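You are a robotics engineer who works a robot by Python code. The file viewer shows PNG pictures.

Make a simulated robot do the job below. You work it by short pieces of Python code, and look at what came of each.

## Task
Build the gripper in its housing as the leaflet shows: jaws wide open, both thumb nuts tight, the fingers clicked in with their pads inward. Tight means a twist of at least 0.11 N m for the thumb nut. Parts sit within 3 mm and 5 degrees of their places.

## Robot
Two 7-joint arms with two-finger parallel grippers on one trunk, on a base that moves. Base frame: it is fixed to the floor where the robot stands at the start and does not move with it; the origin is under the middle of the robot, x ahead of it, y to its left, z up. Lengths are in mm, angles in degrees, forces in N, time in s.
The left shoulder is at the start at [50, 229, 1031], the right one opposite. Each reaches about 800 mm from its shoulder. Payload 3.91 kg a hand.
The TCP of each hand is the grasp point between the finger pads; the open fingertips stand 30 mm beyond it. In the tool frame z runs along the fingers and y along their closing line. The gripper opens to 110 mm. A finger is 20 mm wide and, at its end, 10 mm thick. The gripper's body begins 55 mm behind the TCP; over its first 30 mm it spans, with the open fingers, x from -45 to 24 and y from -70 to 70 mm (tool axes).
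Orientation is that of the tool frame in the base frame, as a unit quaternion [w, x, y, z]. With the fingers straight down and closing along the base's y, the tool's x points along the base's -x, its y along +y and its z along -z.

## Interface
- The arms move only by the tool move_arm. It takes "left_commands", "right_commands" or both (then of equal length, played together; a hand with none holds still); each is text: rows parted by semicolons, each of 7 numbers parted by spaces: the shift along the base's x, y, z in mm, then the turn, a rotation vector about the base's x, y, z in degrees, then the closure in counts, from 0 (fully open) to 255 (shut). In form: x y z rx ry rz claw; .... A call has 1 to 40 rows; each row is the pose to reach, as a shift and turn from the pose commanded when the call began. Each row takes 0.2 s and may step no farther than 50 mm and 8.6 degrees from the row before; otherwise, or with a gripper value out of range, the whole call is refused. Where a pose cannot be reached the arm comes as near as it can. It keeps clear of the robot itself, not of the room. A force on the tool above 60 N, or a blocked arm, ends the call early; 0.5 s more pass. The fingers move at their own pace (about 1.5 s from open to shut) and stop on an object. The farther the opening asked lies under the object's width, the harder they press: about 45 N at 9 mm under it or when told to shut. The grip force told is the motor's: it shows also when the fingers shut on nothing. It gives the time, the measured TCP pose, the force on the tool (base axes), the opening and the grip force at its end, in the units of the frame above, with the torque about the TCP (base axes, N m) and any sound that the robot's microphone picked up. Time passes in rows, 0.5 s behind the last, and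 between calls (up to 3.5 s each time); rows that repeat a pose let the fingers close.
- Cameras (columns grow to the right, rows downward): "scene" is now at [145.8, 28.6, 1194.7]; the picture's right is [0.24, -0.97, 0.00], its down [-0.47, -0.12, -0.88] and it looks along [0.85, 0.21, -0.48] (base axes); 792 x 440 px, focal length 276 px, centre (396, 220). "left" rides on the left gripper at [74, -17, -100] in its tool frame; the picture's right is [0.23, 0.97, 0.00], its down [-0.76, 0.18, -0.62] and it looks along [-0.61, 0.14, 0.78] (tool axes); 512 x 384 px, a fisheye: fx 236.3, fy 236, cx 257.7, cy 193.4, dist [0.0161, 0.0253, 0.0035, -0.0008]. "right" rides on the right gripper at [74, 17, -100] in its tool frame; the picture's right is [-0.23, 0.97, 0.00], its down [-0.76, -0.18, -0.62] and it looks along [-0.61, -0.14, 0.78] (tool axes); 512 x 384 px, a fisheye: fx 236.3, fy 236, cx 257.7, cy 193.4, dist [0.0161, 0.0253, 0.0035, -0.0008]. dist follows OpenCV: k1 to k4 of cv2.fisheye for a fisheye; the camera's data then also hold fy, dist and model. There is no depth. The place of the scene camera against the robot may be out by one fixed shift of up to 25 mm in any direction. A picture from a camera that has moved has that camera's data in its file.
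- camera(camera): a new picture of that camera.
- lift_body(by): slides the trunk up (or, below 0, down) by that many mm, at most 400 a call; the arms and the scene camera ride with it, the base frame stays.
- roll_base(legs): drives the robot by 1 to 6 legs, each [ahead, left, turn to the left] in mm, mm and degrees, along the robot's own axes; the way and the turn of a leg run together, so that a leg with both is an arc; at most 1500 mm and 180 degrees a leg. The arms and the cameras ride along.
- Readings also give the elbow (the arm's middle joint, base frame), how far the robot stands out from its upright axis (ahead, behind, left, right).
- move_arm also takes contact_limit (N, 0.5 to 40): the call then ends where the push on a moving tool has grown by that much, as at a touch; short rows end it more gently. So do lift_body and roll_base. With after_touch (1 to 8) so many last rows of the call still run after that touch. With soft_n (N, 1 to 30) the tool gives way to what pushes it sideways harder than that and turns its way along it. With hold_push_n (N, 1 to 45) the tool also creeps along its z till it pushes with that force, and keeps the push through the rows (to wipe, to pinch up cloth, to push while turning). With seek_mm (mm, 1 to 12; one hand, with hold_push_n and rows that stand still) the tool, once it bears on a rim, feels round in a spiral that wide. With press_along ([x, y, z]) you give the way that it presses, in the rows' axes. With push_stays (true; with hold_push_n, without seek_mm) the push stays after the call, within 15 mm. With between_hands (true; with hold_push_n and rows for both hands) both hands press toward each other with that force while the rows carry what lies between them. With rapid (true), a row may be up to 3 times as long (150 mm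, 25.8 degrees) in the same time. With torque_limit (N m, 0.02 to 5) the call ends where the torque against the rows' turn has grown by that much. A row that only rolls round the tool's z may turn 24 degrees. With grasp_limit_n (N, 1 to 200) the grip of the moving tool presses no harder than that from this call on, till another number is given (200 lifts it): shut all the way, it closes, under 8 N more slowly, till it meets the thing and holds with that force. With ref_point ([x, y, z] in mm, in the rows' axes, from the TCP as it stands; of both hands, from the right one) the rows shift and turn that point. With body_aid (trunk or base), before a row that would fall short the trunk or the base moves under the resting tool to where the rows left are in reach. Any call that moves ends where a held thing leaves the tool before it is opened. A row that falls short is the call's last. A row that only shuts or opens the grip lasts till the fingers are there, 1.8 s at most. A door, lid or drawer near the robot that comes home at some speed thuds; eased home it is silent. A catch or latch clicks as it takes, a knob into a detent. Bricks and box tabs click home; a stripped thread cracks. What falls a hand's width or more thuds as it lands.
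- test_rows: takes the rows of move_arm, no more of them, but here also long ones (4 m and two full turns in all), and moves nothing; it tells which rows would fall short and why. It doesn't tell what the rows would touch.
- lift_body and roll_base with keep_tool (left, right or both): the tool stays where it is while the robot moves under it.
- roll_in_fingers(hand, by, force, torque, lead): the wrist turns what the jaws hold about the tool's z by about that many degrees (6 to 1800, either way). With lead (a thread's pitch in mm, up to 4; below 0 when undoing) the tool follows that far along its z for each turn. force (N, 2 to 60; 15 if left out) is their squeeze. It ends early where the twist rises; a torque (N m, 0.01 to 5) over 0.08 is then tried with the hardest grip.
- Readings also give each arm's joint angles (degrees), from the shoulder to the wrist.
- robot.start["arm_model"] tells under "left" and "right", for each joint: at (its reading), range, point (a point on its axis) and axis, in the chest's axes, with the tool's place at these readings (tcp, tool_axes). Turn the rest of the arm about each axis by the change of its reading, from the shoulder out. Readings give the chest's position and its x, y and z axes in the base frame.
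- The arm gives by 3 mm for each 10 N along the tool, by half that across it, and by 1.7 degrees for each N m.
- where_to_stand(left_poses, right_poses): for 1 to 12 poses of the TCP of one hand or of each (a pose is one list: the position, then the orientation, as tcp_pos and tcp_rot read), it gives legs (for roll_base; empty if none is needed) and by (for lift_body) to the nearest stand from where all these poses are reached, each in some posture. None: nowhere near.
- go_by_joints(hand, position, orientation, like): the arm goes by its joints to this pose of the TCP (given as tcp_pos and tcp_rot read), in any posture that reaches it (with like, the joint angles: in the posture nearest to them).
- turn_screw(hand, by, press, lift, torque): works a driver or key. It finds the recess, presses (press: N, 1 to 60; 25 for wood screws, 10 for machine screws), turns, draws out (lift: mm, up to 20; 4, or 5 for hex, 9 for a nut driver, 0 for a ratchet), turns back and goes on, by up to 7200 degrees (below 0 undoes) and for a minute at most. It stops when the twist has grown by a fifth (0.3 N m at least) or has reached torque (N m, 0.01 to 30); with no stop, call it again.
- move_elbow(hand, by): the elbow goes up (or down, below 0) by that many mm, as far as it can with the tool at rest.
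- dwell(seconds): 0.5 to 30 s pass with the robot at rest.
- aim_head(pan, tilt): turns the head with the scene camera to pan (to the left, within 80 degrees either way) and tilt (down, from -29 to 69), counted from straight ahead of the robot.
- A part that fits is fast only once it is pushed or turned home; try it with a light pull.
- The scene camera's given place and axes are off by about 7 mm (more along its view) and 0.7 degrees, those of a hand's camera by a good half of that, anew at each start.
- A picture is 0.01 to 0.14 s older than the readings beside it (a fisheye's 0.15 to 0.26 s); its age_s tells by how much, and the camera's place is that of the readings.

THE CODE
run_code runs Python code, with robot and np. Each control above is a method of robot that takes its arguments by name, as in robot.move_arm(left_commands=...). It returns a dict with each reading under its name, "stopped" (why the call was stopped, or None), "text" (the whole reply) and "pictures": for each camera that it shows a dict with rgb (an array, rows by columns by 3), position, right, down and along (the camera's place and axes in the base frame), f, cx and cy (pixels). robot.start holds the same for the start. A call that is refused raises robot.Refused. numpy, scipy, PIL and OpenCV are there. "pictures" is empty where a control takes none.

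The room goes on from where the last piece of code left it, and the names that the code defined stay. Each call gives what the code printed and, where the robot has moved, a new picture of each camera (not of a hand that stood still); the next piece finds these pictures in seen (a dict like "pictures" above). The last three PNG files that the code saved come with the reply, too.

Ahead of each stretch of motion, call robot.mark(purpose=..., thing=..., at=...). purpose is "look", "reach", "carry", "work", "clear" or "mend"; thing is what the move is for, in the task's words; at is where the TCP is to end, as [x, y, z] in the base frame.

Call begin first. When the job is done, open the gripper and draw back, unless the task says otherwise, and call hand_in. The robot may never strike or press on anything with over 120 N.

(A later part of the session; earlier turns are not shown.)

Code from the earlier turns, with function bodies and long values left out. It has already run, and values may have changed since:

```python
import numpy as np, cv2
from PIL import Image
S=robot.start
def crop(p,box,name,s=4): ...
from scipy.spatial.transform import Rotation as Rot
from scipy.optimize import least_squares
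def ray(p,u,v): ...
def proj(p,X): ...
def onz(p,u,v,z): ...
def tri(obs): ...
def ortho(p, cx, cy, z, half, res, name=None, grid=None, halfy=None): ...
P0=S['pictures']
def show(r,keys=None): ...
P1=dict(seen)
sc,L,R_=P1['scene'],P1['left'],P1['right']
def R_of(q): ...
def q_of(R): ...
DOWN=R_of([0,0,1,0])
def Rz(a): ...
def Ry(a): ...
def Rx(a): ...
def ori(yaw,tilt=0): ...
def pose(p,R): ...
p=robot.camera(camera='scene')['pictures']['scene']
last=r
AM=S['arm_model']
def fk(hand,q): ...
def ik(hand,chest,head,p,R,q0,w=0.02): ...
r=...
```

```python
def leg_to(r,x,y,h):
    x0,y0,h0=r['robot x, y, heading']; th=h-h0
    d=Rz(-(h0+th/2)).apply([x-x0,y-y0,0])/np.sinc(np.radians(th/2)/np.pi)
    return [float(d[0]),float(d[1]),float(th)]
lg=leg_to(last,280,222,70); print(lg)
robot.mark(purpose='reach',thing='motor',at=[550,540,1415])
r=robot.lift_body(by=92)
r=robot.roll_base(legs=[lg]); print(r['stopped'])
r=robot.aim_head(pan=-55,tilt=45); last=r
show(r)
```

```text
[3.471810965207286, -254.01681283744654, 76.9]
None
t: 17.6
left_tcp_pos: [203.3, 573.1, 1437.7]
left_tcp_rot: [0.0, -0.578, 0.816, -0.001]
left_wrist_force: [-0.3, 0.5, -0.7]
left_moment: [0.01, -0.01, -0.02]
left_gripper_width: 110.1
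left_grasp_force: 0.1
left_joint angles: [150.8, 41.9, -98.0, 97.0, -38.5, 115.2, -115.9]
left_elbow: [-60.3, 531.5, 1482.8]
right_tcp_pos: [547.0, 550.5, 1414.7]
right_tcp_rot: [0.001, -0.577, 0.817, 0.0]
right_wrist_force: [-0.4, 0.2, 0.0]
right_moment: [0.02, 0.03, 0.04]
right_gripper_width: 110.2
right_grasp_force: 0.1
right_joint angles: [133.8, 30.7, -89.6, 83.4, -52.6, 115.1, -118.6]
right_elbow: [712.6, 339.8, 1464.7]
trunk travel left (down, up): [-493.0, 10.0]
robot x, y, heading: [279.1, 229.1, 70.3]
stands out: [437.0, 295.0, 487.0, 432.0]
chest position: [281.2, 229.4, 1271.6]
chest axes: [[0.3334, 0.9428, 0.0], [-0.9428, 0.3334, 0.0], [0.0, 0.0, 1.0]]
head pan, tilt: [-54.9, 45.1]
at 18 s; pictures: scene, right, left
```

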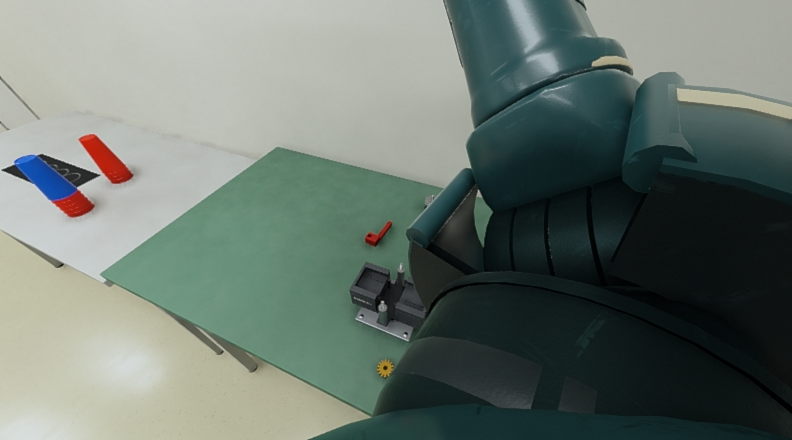

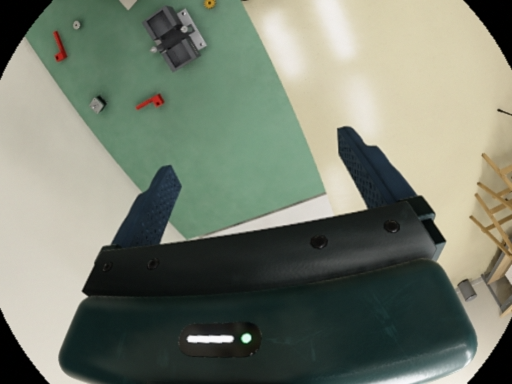

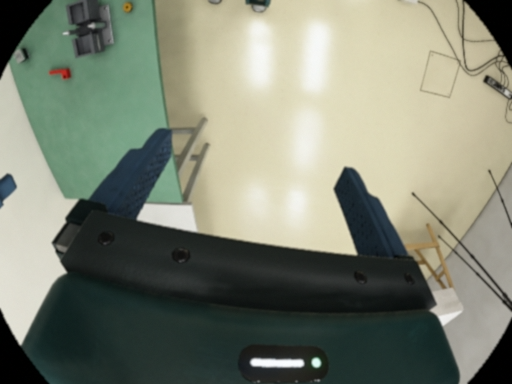

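```python
from scipy.interpolate import PchipInterpolator, CubicSpline
from scipy.spatial.transform import Slerp
P2=dict(seen)
LOG=[]
def log(r,tag):
    if 'right' in r['pictures']:
        LOG.append(dict(tag=tag,pic=r['pictures']['right'],pos=np.array(r['right_tcp_pos']),rot=R_of(r['right_tcp_rot']),w=r['right_gripper_width']))
claw_now=0
def cnt(w): return int(round(np.clip((110-w)/110*255,0,255)))
def cur(): return np.array(last['right_tcp_pos'],float),R_of(last['right_tcp_rot'])
def plan(wps,step=40,astep=7.5,claw=None,ease=True,claw_span=(0,1)):
    p0,R0=cur()
    ps=np.array([p0]+[np.array(w[0],float) for w in wps]); Rs=[R0]+[w[1] for w in wps]
    c=[0]
    for i in range(1,len(ps)):
        c.append(c[-1]+max(np.linalg.norm(ps[i]-ps[i-1])/step,np.degrees((Rs[i]*Rs[i-1].inv()).magnitude())/astep,1e-3))
    c=np.array(c); f=PchipInterpolator(c,ps); sl=Slerp(c,Rot.concatenate(Rs))
    s=np.linspace(0,c[-1],600); pp=f(s); rr=sl(s)
    d=np.maximum(np.linalg.norm(np.diff(pp,axis=0),axis=1)/step,np.degrees((rr[1:]*rr[:-1].inv()).magnitude())/astep)+1e-9
    D=np.r_[0,np.cumsum(d)]
    n=1
    while True:
        w=np.ones(n)
        if ease and n>=3: w[0]=.55;w[-1]=.35
        if ease and n>=5: w[-2]=.75
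        if w.sum()>=D[-1]-1e-6: break
        n+=1
    u=np.interp(np.cumsum(w)/w.sum()*D[-1],D,s); u=np.clip(u,0,c[-1])
    c1=claw_now if claw is None else claw
    rows=[]
    for i,x in enumerate(u):
        fr=np.clip(((i+1)/n-claw_span[0])/(claw_span[1]-claw_span[0]),0,1)
        rows.append(np.r_[f(x)-p0,(sl(x)*R0.inv()).as_rotvec(degrees=True),round(claw_now+(c1-claw_now)*fr)])
    return np.array(rows)
def txt(rows): return '; '.join(' '.join('%.2f'%v for v in r[:6])+' %d'%r[6] for r in rows)
def yawtilt(R):
    e=(R*DOWN.inv()).as_euler('ZYX',degrees=True); return np.array([e[0],-e[1],e[2]])
def brief(r):
    print('t',r['t'],'stop',r['stopped'],'| pos',r['right_tcp_pos'],'ytr',yawtilt(R_of(r['right_tcp_rot'])),'F',r['right_wrist_force'],'M',r['right_moment'],'w',r['right_gripper_width'],'g',r['right_grasp_force'])
    print('   q',r['right_joint angles'],'elbow',r['right_elbow'],'chest',r['chest position'])
    known=('t:','left_','right_tcp','right_wrist_force:','right_moment:','right_gripper','right_grasp','right_joint','right_elbow','trunk travel','robot x','stands out','chest ','head pan')
    ex=[l for l in r['text'].split('\n') if l.strip() and not l.startswith(known)]
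    if ex: print('   >>',' | '.join(ex)[:900])
def run(rows,tag='',**kw):
    global last,claw_now
    r=robot.move_arm(right_commands=txt(rows),**kw); last=r; claw_now=int(rows[-1][6]); brief(r); return r
def snap(tag):
    p=robot.camera(camera='right')['pictures']['right']
    pos,rot=cur(); e=dict(tag=tag,pic=p,pos=pos,rot=rot,w=last['right_gripper_width']); LOG.append(e); V[tag]=e; return e
V={}
def test(rows): print(robot.test_rows(right_commands=txt(rows))['text'])
def sim(rows,every=1):
    p0,R0=cur(); q=np.array(last['right_joint angles'])
    ch=np.array(last['chest position']); h=np.degrees(np.arctan2(last['chest axes'][0][1],last['chest axes'][0][0]))
    for i,rw in enumerate(rows):
        q,e,pts=ik('right',ch,h,p0+rw[:3],Rot.from_rotvec(rw[3:6],degrees=True)*R0,q)
        if i%every==0 or i==len(rows)-1: print(i,(p0+rw[:3]).round(),q.round(),'err %.1f'%e,'elb',pts[3].round(),'clr %.0f'%leafclr(pts[[1,3,5]]))
LEAF=np.array([[558,192,817],[578,-238,817],[741,-225,1080],[721,208,1080]],float)
_g=np.array([(LEAF[0]*(1-a)+LEAF[1]*a)*(1-b)+(LEAF[3]*(1-a)+LEAF[2]*a)*b for a in np.linspace(0,1,44) for b in np.linspace(0,1,31)])
def leafclr(pts):
    s=np.concatenate([np.linspace(pts[i],pts[i+1],30) for i in range(len(pts)-1)])
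    return np.min(np.linalg.norm(s[:,None]-_g[None],axis=2))
snap('far2')
rows=plan([([680,480,1200],ori(76)),([700,420,1030],ori(83))])
test(rows); sim(rows,2)
ortho(P2['right'],850,300,815,330,.6,'a.png',50,halfy=330)
```

```text
every row is in reach
0 [ 561.  546. 1400.] [ 133.   34.  -90.   86.  -54.  114. -120.] err 0.0 elb [ 726.  334. 1455.] clr 281
2 [ 610.  528. 1343.] [ 129.   46.  -92.   98.  -58.  111. -124.] err 0.0 elb [ 769.  301. 1417.] clr 270
4 [ 650.  507. 1281.] [ 124.   57.  -95.  108.  -64.  107. -129.] err 0.0 elb [ 799.  264. 1376.] clr 252
6 [ 677.  484. 1213.] [ 119.   67.  -98.  117.  -71.  101. -134.] err 0.0 elb [ 816.  226. 1338.] clr 232
8 [ 690.  460. 1142.] [ 113.   75. -103.  124.  -80.   94. -139.] err 0.0 elb [ 822.  191. 1307.] clr 214
10 [ 699.  434. 1070.] [ 106.   81. -109.  129.  -91.   86. -143.] err 0.0 elb [ 822.  161. 1283.] clr 199
12 [ 700.  420. 1030.] [ 101.   83. -113.  130.  -97.   80. -145.] err 0.0 elb [ 820.  150. 1275.] clr 187
at 18 s; pictures: scene, a.png
```

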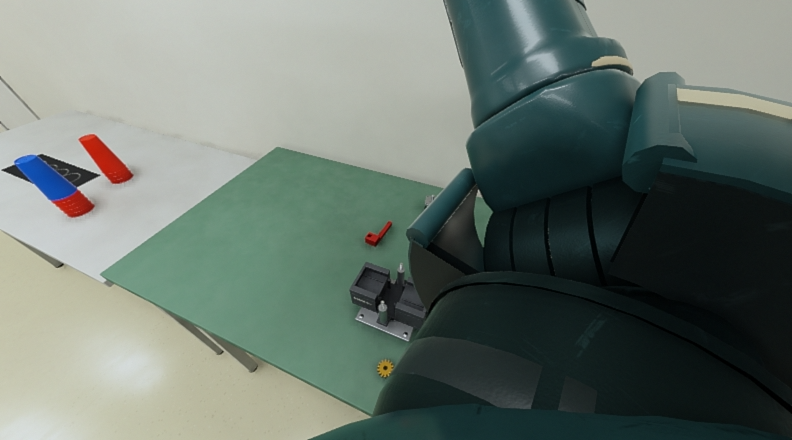

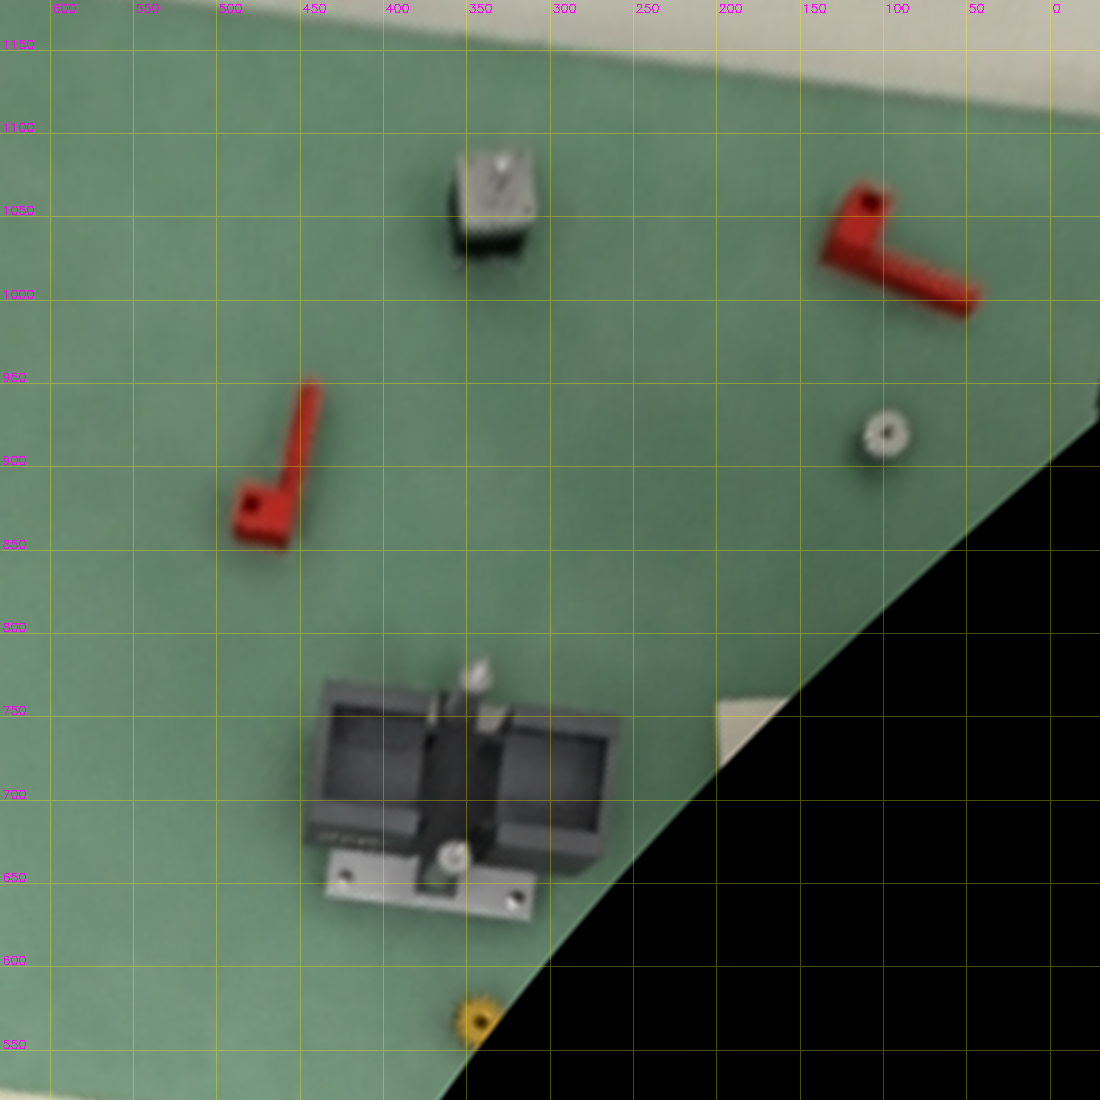

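```python
robot.mark(purpose='reach',thing='motor',at=[1045,340,865])
rows=plan([([680,440,1140],ori(70))],step=45)
r=run(rows); snap('h0')
```

```text
t 19.9 stop None | pos [679.1, 437.0, 1136.6] ytr [70.05  0.07  0.09] F [1.3, -0.8, -0.7] M [-0.03, -0.01, -0.05] w 110.2 g 0.1
   q [122.3, 77.6, -112.8, 129.7, -79.2, 92.5, -128.6] elbow [820.7, 172.8, 1309.3] chest [281.1, 229.1, 1272.6]
   >> right joints allow a turn about the tool's z of: [300.0, -40.0]
at 20 s; pictures: scene, right
```

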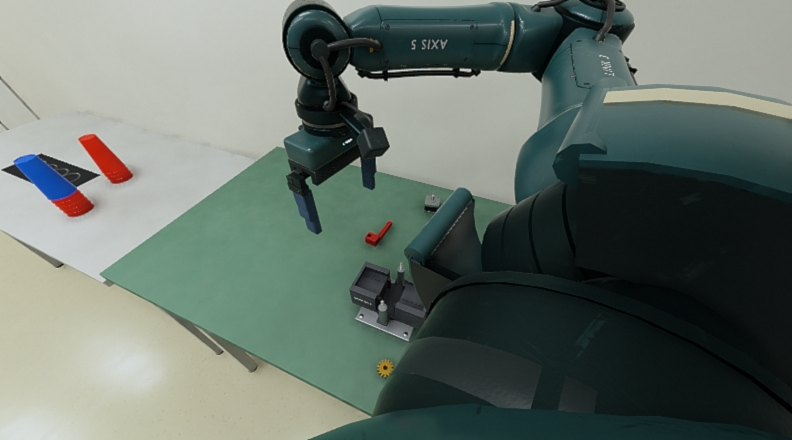

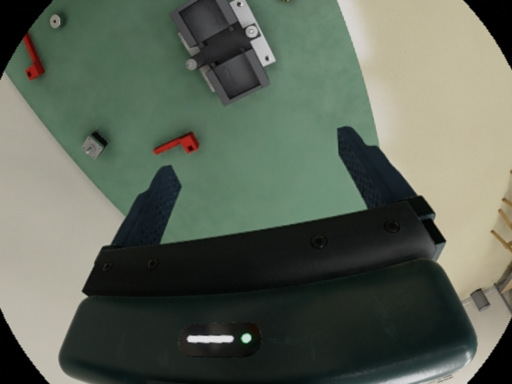

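```python
rows=plan([([730,385,1005],ori(45))],step=45)
sim(rows)
r=run(rows); snap('h1')
crop(V['h1']['pic'],(130,0,400,200),'a.png',5)
```

```text
0 [ 687.  429. 1117.] [ 120.   80. -115.  131.  -83.   91. -126.] err 0.0 elb [ 820.  160. 1301.] clr 211
1 [ 701.  415. 1081.] [ 117.   85. -118.  132.  -89.   87. -123.] err 0.0 elb [ 818.  138. 1284.] clr 200
2 [ 715.  401. 1045.] [ 113.   89. -122.  132.  -96.   83. -119.] err 0.0 elb [ 814.  119. 1271.] clr 185
3 [ 725.  390. 1018.] [ 111.   92. -125.  131. -100.   80. -117.] err 0.0 elb [ 810.  107. 1265.] clr 168
4 [ 730.  385. 1005.] [ 109.   92. -126.  130. -101.   78. -116.] err 0.0 elb [ 809.  103. 1262.] clr 160
t 21.4 stop None | pos [730.9, 388.6, 1006.3] ytr [45.13 -0.32  0.13] F [0.3, 0.1, -0.8] M [0.01, -0.01, 0.04] w 110.2 g 0.1
   q [105.7, 91.8, -122.2, 129.3, -100.6, 77.6, -115.9] elbow [807.0, 104.7, 1265.0] chest [281.2, 229.1, 1272.6]
   >> right joints allow a turn about the tool's z of: [280.0, -50.0]
at 21 s; pictures: scene, right, a.png
```

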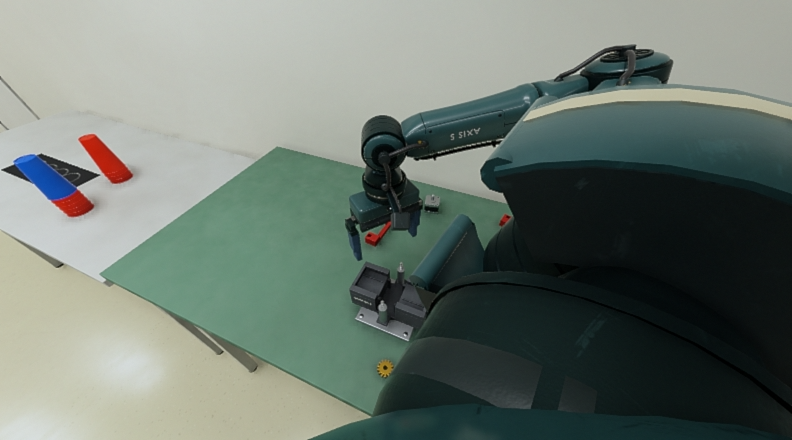

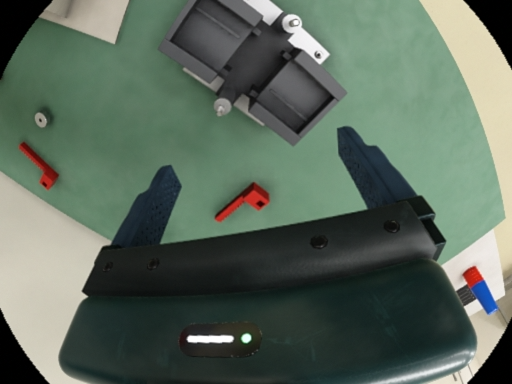

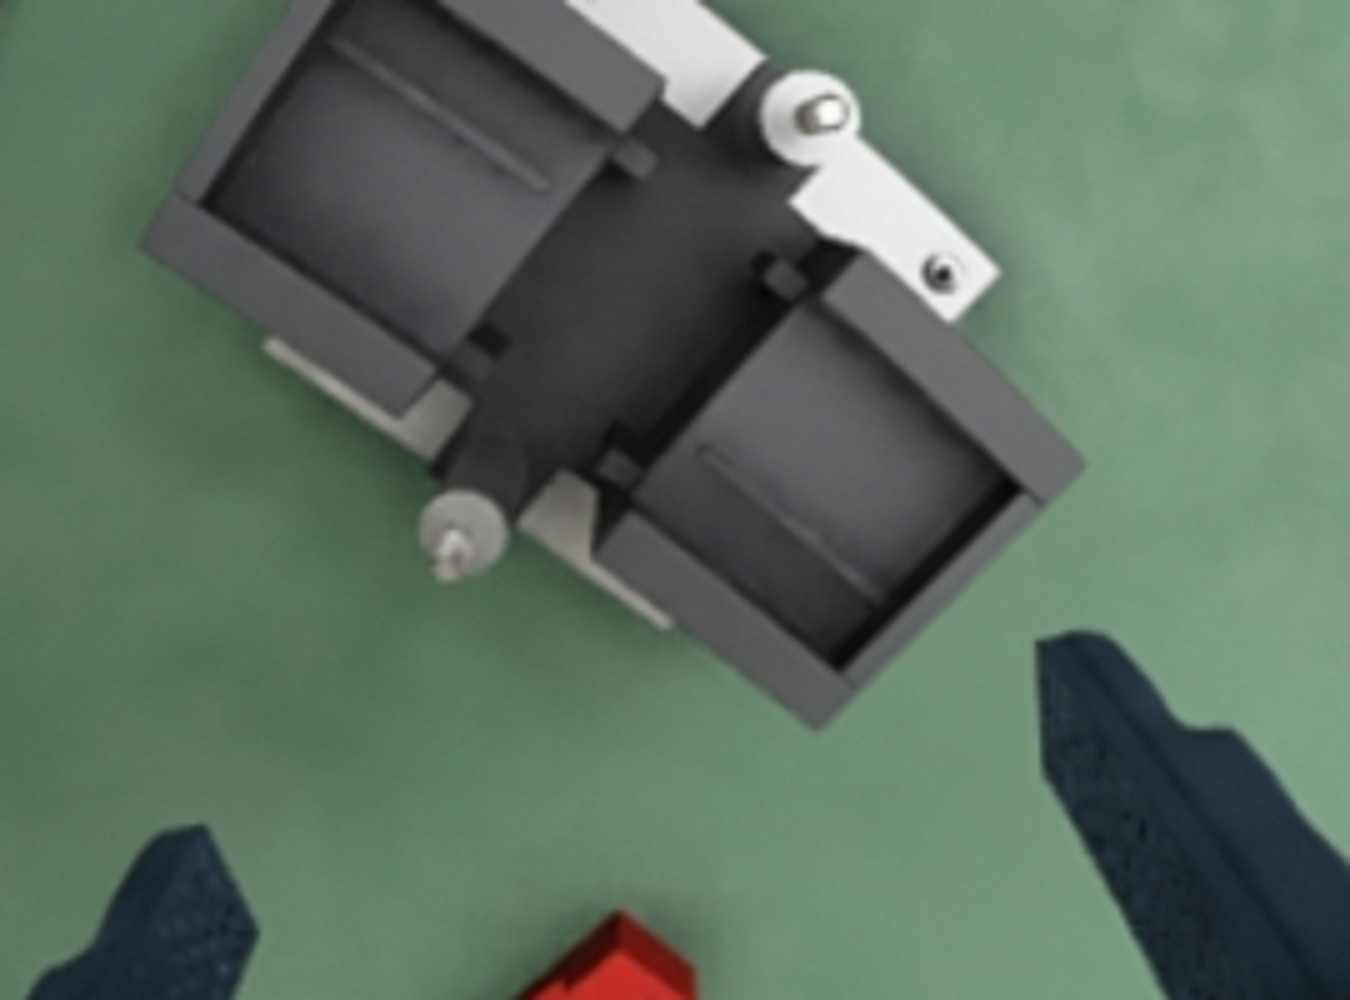

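```python
r=robot.camera(camera='right'); print(r.keys()); print(r['text'])
def camT(p):
    M=np.array([p['right'],p['down'],p['along']]).T
    return np.array(p['position'],float),Rot.from_matrix(M)
for e in [dict(tag='start',pic=P0['right'],pos=np.array(S['right_tcp_pos']),rot=R_of(S['right_tcp_rot']))]+LOG:
    c,Rc=camT(e['pic']); print(e['tag'],e['rot'].inv().apply(c-e['pos']),(e['rot'].inv()*Rc).as_rotvec(degrees=True))
```

```text
dict_keys(['stopped', 'text', 'taken', 'pictures'])
taken
start [  73.6    16.1  -102.25] [-27.48 -34.64  98.65]
far2 [  73.71   17.28 -100.74] [-27.33 -34.45  98.76]
h0 [  72.39   14.7  -102.66] [-27.37 -34.55  98.72]
h1 [  74.7    17.02 -101.15] [-27.42 -34.5   98.68]
at 21 s; pictures: none, as the robot has not moved
```

```python
print(last['pictures'].keys())
for p in [last['pictures'].get('right'),seen.get('right'),V['h1']['pic']]+[robot.camera(camera='right')['pictures']['right'] for i in range(3)]:
    if p is None: continue
    c,Rc=camT(p); pos,rot=cur(); print(c,rot.inv().apply(c-pos),(rot.inv()*Rc).as_rotvec(degrees=True),p['age_s'],p['rgb'].astype(float).mean())
a=robot.camera(camera='right')['pictures']['right']['rgb'].astype(float);b=robot.camera(camera='right')['pictures']['right']['rgb'].astype(float)
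print((a-b).std(), (a-V['h1']['pic']['rgb']).std())
Mn=np.array([[-0.23,0.97,0],[-0.76,-0.18,-0.62],[-0.61,-0.14,0.78]]).T
print(Rot.from_matrix(Mn).as_rotvec(degrees=True))
```

```text
dict_keys([])
[ 666.7  347.9 1107.9] [  74.7    17.02 -101.15] [-27.42 -34.5   98.68] 0.22 97.20384385850694
[ 666.7  347.9 1107.9] [  74.7    17.02 -101.15] [-27.42 -34.5   98.68] 0.22 94.27572462293837
[ 666.7  347.9 1107.9] [  74.7    17.02 -101.15] [-27.42 -34.5   98.68] 0.22 93.93068610297308
[ 666.7  347.9 1107.9] [  74.7    17.02 -101.15] [-27.42 -34.5   98.68] 0.22 93.41119723849826
[ 666.7  347.9 1107.9] [  74.7    17.02 -101.15] [-27.42 -34.5   98.68] 0.22 100.55037095811632
1.0921647860735295 1.6764125809921888
[-27.49 -34.55  98.89]
at 21 s; pictures: none, as the robot has not moved
```

```python
r=robot.dwell(seconds=0.5); last=r; brief(r); print(r['right_tcp_rot'])
p=robot.camera(camera='right')['pictures']['right']
c,Rc=camT(p); pos,rot=cur(); print(c,rot.inv().apply(c-pos),(rot.inv()*Rc).as_rotvec(degrees=True))
```

```text
t 21.9 stop None | pos [730.9, 388.8, 1006.0] ytr [45.18 -0.32  0.13] F [-0.8, -0.3, 0.3] M [0.01, -0.03, 0.01] w 110.2 g 0.0
   q [105.7, 91.7, -122.2, 129.3, -100.7, 77.6, -115.9] elbow [812.0, 108.7, 1262.4] chest [281.2, 229.1, 1272.6]
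   >> right_mean force: [0.36, -0.22, -0.13]
[-0.003, -0.384, 0.923, 0.0]
[ 666.6  348.  1107.6] [  74.83   17.08 -101.15] [-27.44 -34.51  98.66]
at 22 s; pictures: scene
```

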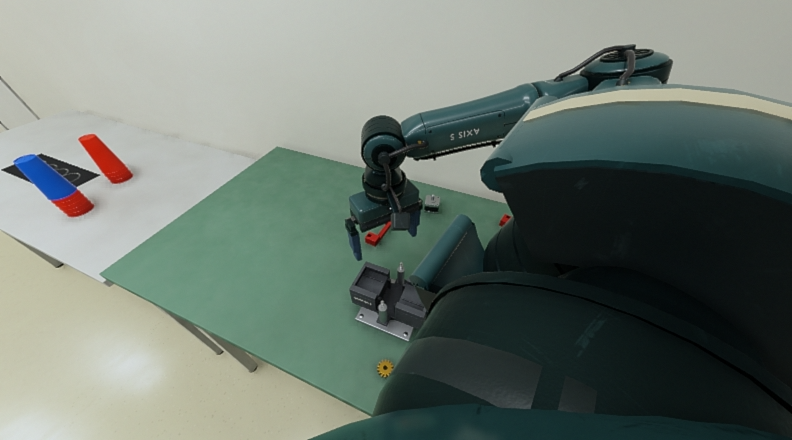

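```python
def snap(tag,n=4):
    ps=[robot.camera(camera='right')['pictures']['right'] for i in range(n)]
    p=dict(ps[-1]); p['rgb']=np.mean([q['rgb'] for q in ps],0).round().astype(np.uint8)
    pos,rot=cur(); e=dict(tag=tag,pic=p,pos=pos,rot=rot,w=last['right_gripper_width']); LOG.append(e); V[tag]=e; return e
snap('h1')
V['far1']=dict(tag='far1',pic=P1['right'],pos=np.array([527.8,235.4,1322.0]),rot=R_of([0,0.059,0.998,0]))
V['far0']=dict(tag='far0',pic=P0['right'],pos=np.array(S['right_tcp_pos']),rot=R_of(S['right_tcp_rot']))
print(tri([(V['h0']['pic'],92,147),(V['far2']['pic'],96.5,104.5),(P1['right'],336,207)]))
rows=plan([([1030,340,950],ori(0))],step=45,claw=cnt(75))
test(rows); sim(rows)
ortho(V['h0']['pic'],1045,340,853,50,.15,'a.png',10)
```

```text
(array([1044.25,  336.51,  838.78]), [2.064594408670778, 2.184244147441079, 0.785191807613473])
every row is in reach
0 [ 752.  385. 1002.] [ 106.   93. -122.  126. -100.   77. -118.] err 0.0 elb [ 807.   98. 1262.] clr 162
1 [792. 379. 995.] [ 106.   95. -122.  119.  -99.   76. -120.] err 0.0 elb [ 803.   88. 1259.] clr 163
2 [831. 373. 987.] [ 106.   96. -122.  112.  -98.   75. -122.] err 0.0 elb [ 802.   85. 1258.] clr 169
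3 [870. 366. 980.] [ 105.   96. -123.  104.  -96.   73. -124.] err 0.0 elb [ 803.   87. 1258.] clr 178
4 [909. 360. 973.] [ 105.   94. -124.   95.  -93.   71. -126.] err 0.0 elb [ 806.   95. 1261.] clr 184
5 [948. 353. 965.] [ 104.   91. -125.   85.  -88.   69. -128.] err 0.0 elb [ 811.  109. 1264.] clr 186
6 [987. 347. 958.] [ 101.   87. -127.   74.  -82.   66. -131.] err 0.0 elb [ 816.  130. 1268.] clr 189
7 [1016.  342.  953.] [  98.   83. -127.   64.  -75.   64. -134.] err 0.0 elb [ 821.  152. 1268.] clr 190
8 [1030.  340.  950.] [  96.   80. -127.   59.  -71.   64. -136.] err 0.0 elb [ 822.  164. 1267.] clr 189
at 22 s; pictures: scene, a.png
```

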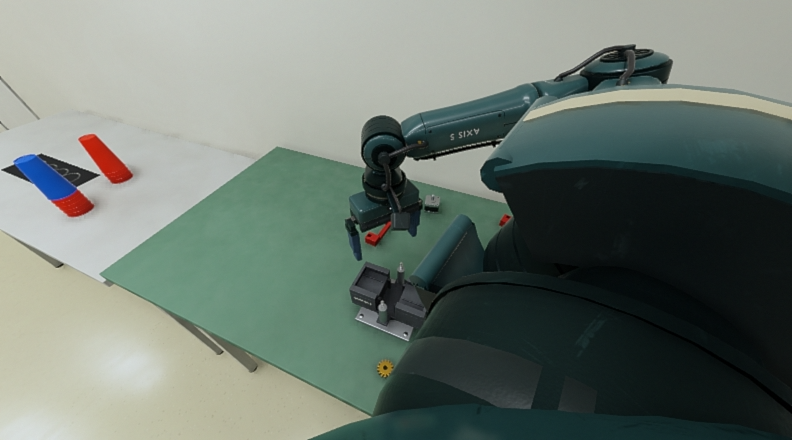

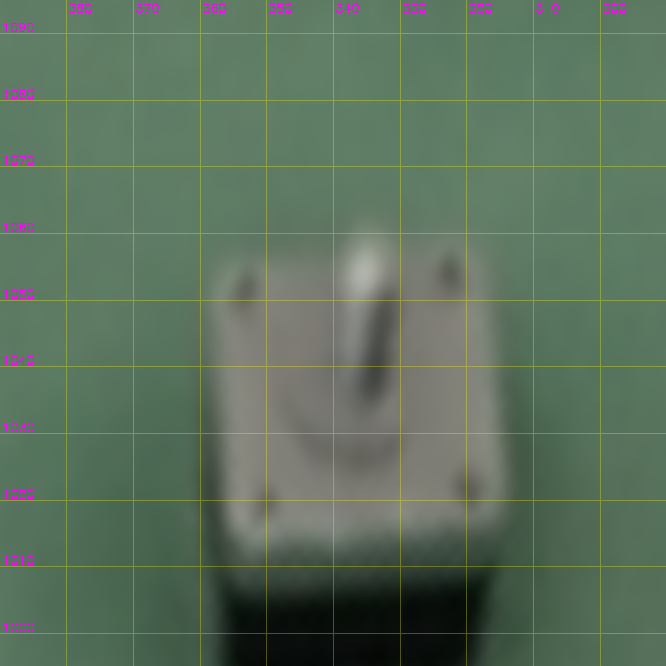

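```python
rows=plan([([890,362,980],ori(24))],step=48,claw=0)
r=run(rows); snap('m0')
rows=plan([([1035,336,945],ori(4.5))],step=48,claw=cnt(70))
r=run(rows); snap('m1')
Image.fromarray(V['m0']['pic']['rgb']).resize((1280,960),Image.BICUBIC).save('a.png')
Image.fromarray(V['m1']['pic']['rgb']).resize((1280,960),Image.BICUBIC).save('b.png')
```

```text
t 23.4 stop None | pos [891.2, 361.0, 979.8] ytr [23.77 -0.05 -0.22] F [-0.4, 0.1, -0.1] M [0.01, -0.01, 0.02] w 110.2 g 0.0
   q [100.7, 95.2, -118.4, 99.8, -94.2, 72.9, -127.8] elbow [801.8, 88.0, 1264.2] chest [281.1, 229.2, 1272.6]
   >> right joints allow a turn about the tool's z of: [300.0, -40.0]
t 24.8 stop None | pos [1033.6, 336.1, 945.0] ytr [4.47 0.   0.11] F [-1.1, 1.2, 0.0] M [-0.01, -0.01, 0.01] w 70.0 g 0.0
   q [89.2, 80.6, -120.4, 57.3, -71.9, 64.1, -141.4] elbow [821.5, 160.6, 1260.3] chest [281.2, 229.2, 1272.6]
   >> right joints allow a turn about the tool's z of: [310.0, -30.0]
at 25 s; pictures: scene, right, a.png, b.png
```

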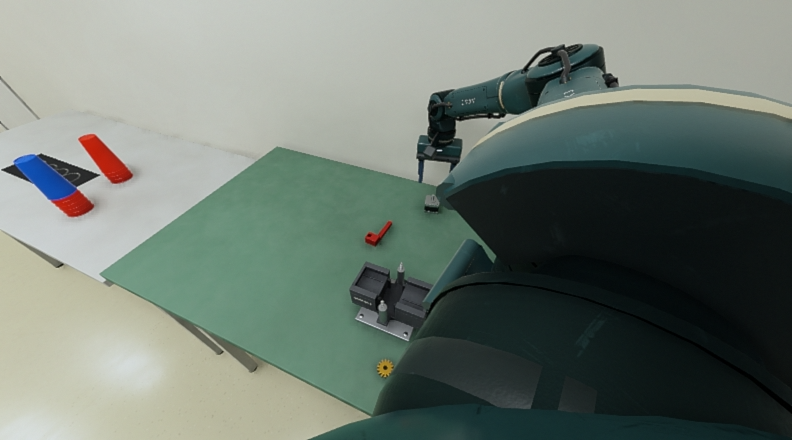

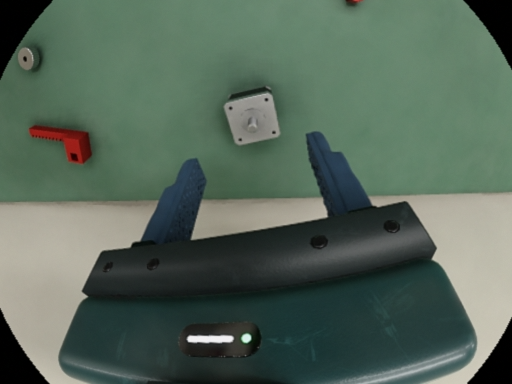

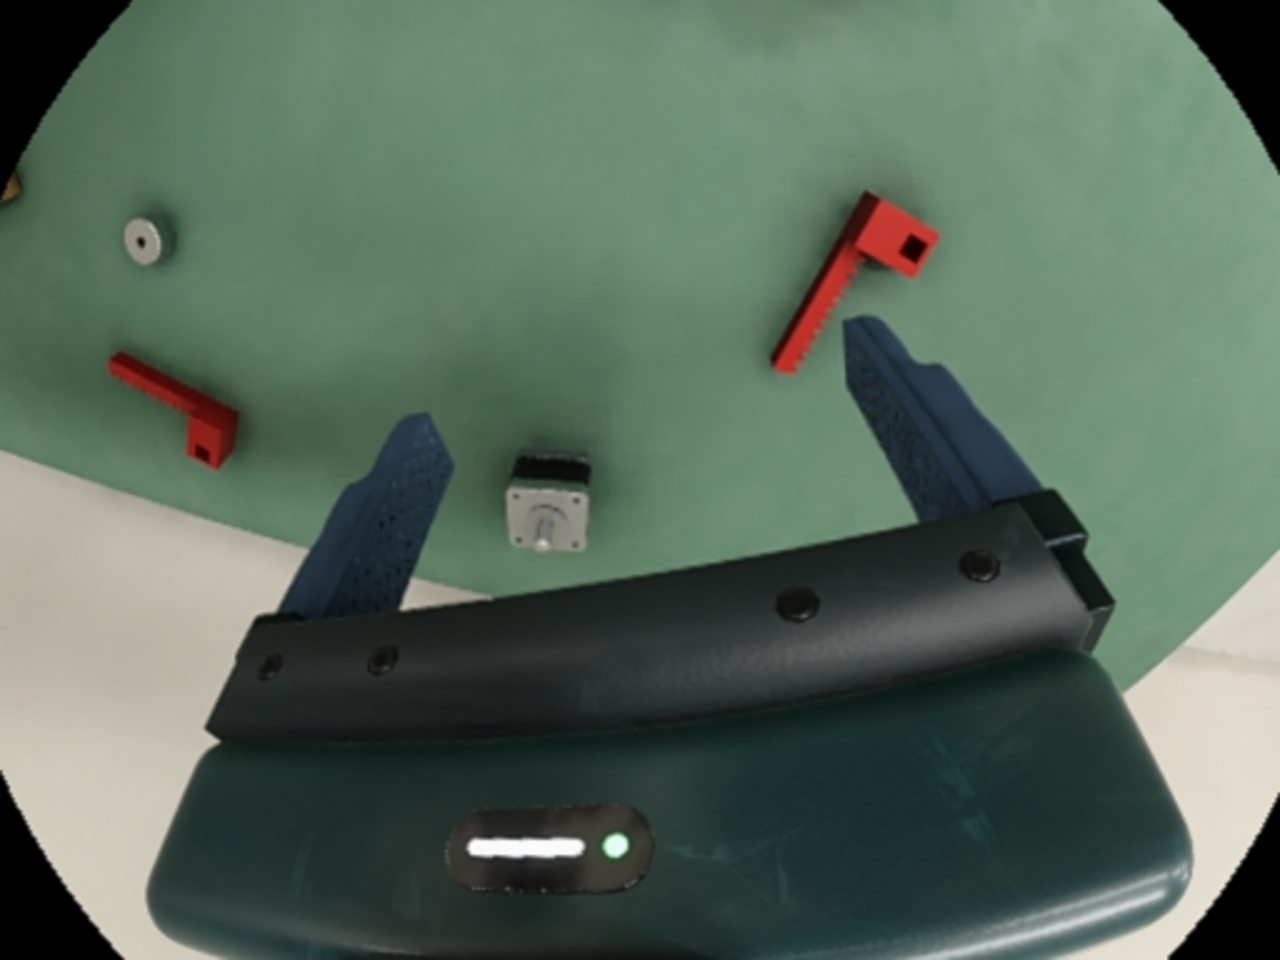

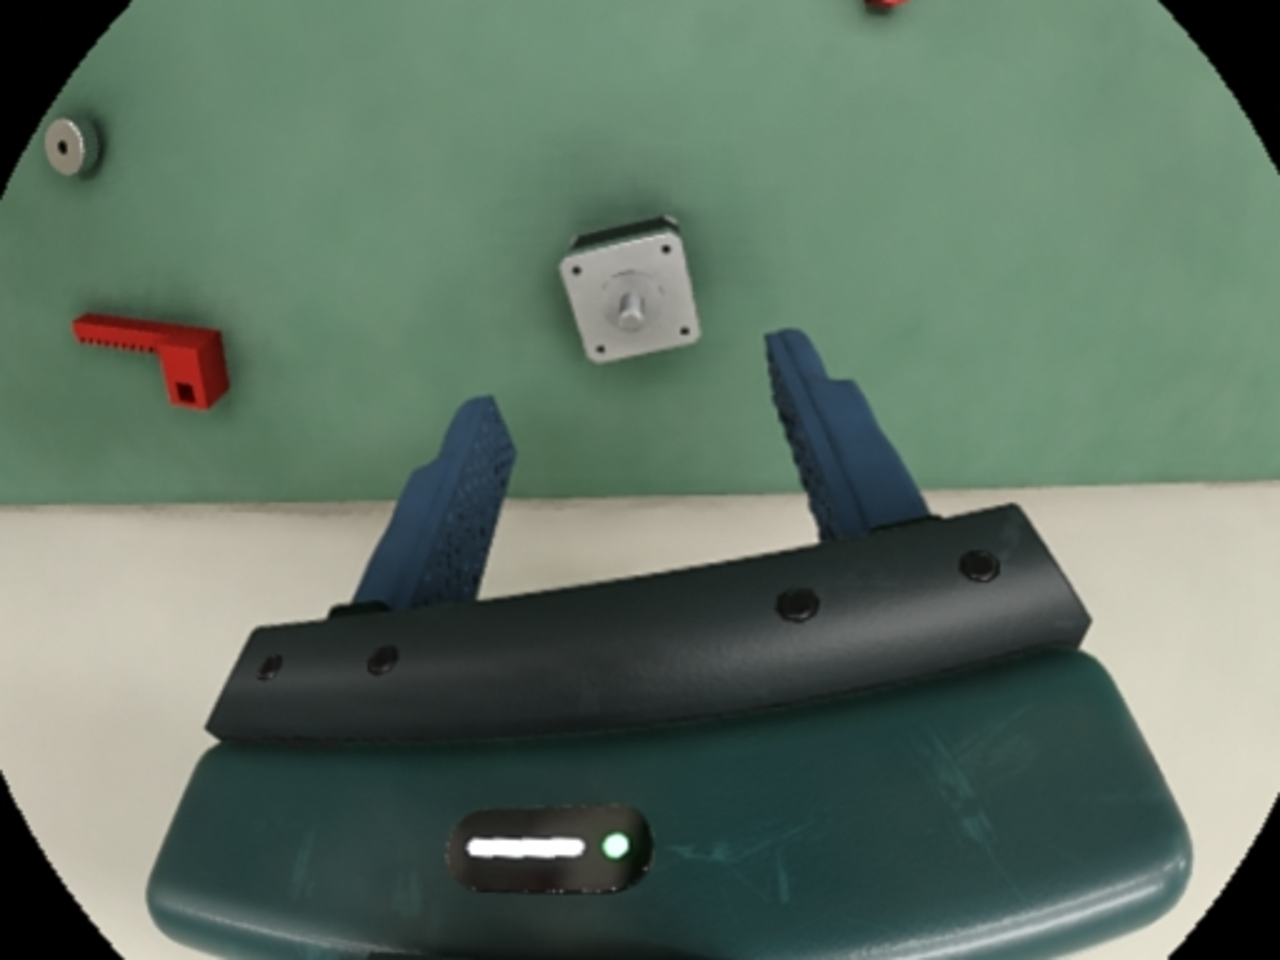

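```python
def blob(tag,u,v,rad=3,ch=0):
    im=V[tag]['pic']['rgb'][...,ch].astype(np.float32)
    for it in range(4):
        g=np.arange(-rad,rad+.01,.25); X,Y=np.meshgrid(u+g,v+g)
        z=cv2.remap(im,X.astype(np.float32),Y.astype(np.float32),cv2.INTER_CUBIC)
        m=np.hypot(X-u,Y-v)<=rad
        hi=np.percentile(z[m],75); lo=z[m&(np.hypot(X-u,Y-v)<=rad*.6)].min()
        w=np.clip(lo+.7*(hi-lo)-z,0,.5*(hi-lo))*m
        n,lab=cv2.connectedComponents((w>0).astype(np.uint8))
        zz=np.where(np.hypot(X-u,Y-v)<=rad*.6,z,1e9); k=lab.flat[zz.argmin()]
        w=w*(lab==k)
        u,v=(w*X).sum()/w.sum(),(w*Y).sum()/w.sum()
    return float(u),float(v)
def zoom(tag,u,v,half=12,s=10,marks=(),gain=1,label=None,grid=True):
    im=V[tag]['pic']['rgb'] if isinstance(tag,str) else tag['rgb']
    u0,v0=int(round(u))-half,int(round(v))-half
    g=(np.arange(2*half*s))/s
    X,Y=np.meshgrid(u0+g,v0+g)
    z=cv2.remap(im,X.astype(np.float32),Y.astype(np.float32),cv2.INTER_CUBIC)
    z=np.clip(z.astype(float)*gain,0,255).astype(np.uint8).copy()
    st=5 if half<=20 else 10
    if grid:
        for a in range(u0,u0+2*half):
            if a%st==0:
                cv2.putText(z,str(a),((a-u0)*s-10,10),0,.35,(255,255,0),1)
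                for b in range(v0,v0+2*half):
                    if b%st==0: cv2.circle(z,((a-u0)*s,(b-v0)*s),1,(255,255,0),-1)
        for b in range(v0,v0+2*half):
            if b%st==0: cv2.putText(z,str(b),(0,(b-v0)*s+4),0,.35,(255,255,0),1)
    for m in marks:
        cv2.drawMarker(z,(int(round((m[0]-u0)*s)),int(round((m[1]-v0)*s))),(0,255,255),cv2.MARKER_CROSS,11,1)
    if label: cv2.putText(z,label,(25,z.shape[0]-5),0,.45,(255,255,255),1)
    return z
def montage(ims,name,cols=6):
    h,w=ims[0].shape[:2]; rows=(len(ims)+cols-1)//cols
    M=np.zeros((rows*h,cols*w,3),np.uint8)
    for i,m in enumerate(ims): M[i//cols*h:i//cols*h+h,i%cols*w:i%cols*w+w]=m[:h,:w]
    Image.fromarray(M).save(name)
OBS={}
def add(name,tag,u,v,rad=None,ch=0):
    if rad: u,v=blob(tag,u,v,rad,ch)
    OBS[(name,tag)]=(u,v)
for tag,u,v,rad in [('far1',258.5,194.5,1.6),('far2',75.5,24.3,2),('h0',55.5,20.5,2.5),('h1',40.5,119.5,3),('m0',56,96.5,3),('m1',24.5,58.5,4)]: add('nut1',tag,u,v,rad)
for n,u,v in [('mo1',230.2,107.8),('mo2',266,99),('mo3',273.4,131.8),('mo4',239.8,139.2)]: add(n,'m1',u,v,3)
for n,u,v in [('mo1',206,198.2),('mo2',230.3,200),('mo3',230,217.4),('mo4',207.1,215.6)]: add(n,'m0',u,v,2.2)
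for n,P in [('mo1',(1022,320,853)),('mo2',(1019.5,351,853)),('mo3',(1051.5,353.5,853)),('mo4',(1054,322.5,853))]: add(n,'h0',*proj(V['h0']['pic'],P),1.4)
add('sA','m0',364.8,99,7)
XA=onz(V['m0']['pic'],*OBS[('sA','m0')],843); 
add('sB','m1',73.5,156.4,6)
XB=onz(V['m1']['pic'],*OBS[('sB','m1')],843); print(XA,XB)
add('sB','m0',80.5,180.8,4); add('sB','h1',44.5,182,3); add('sB','h0',30,73.5,3);add('sB','far2',57.5,56.5,2)
add('sA','h1',259.5,203,4.5); add('sA','h0',190.5,147.5,3); add('sA','far2',159.5,102.5,2)
add('gear','far0',464.8,120.2,2);add('gear','far1',301.6,62.7,3);add('gear','far2',209.5,2.5,2.5)
montage([zoom(t,u,v,10,9,[(u,v)],label=n+' '+t,gain=1.3) for (n,t),(u,v) in OBS.items()],'a.png',8)
```

```text
[856.63 470.22 843.  ] [1031.66  112.27  843.  ]
at 25 s; pictures: a.png
```

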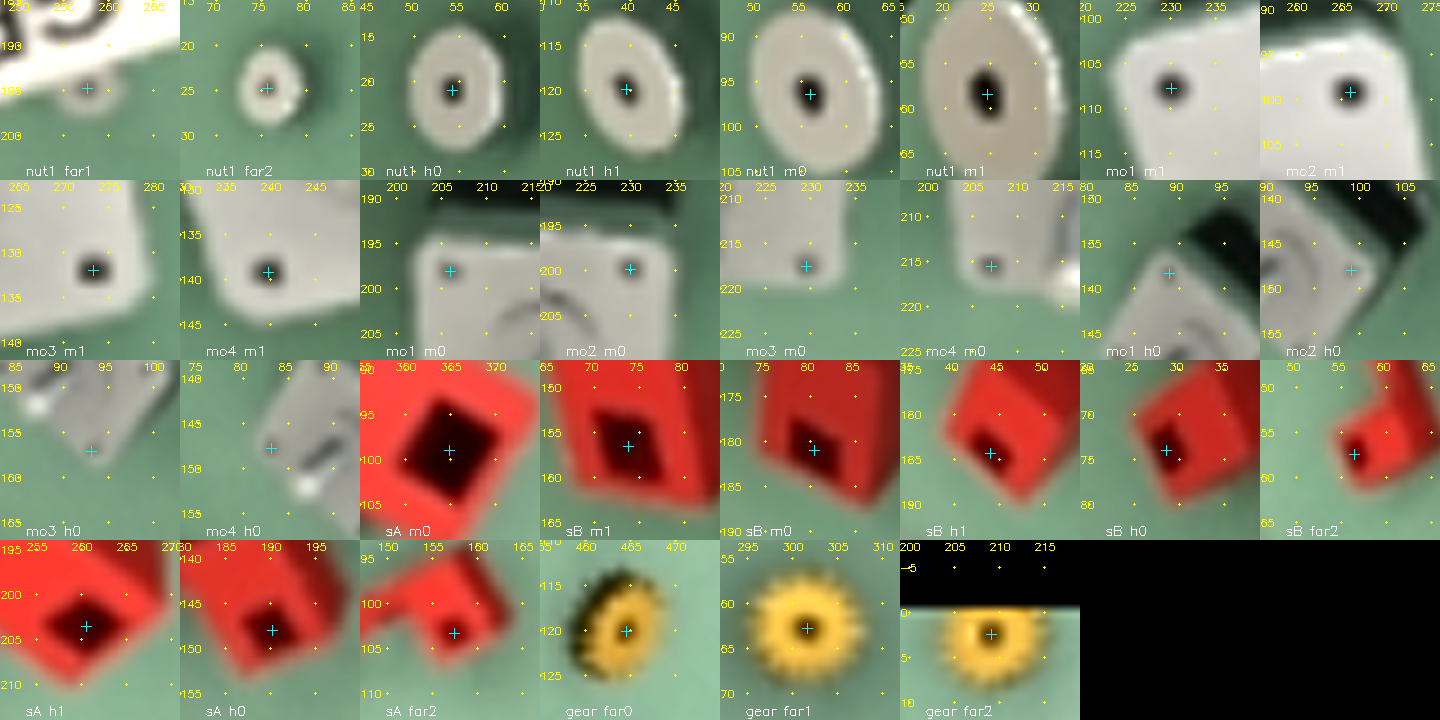

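```python
Image.fromarray(zoom('h0',222,55,60,9,gain=1.3)).save('a.png')
montage([zoom('h1',u,v,12,12,gain=g) for u,v,g in [(159,49,1.5),(293,145,1.5),(346,93,1.5),(292,23,1),(222,108,1.3),(318,54,1),(210,82,1.5),(249,109,1.5),(262,16,1.2),(302,51,1.2)]],'b.png',5)
montage([zoom(t,u,v,20,9,gain=1.8) for t,u,v in [('m0',170,178),('m0',346,140),('m1',195,172),('m1',314,146)]],'c.png',4)
```

```text
at 25 s; pictures: a.png, b.png, c.png
```

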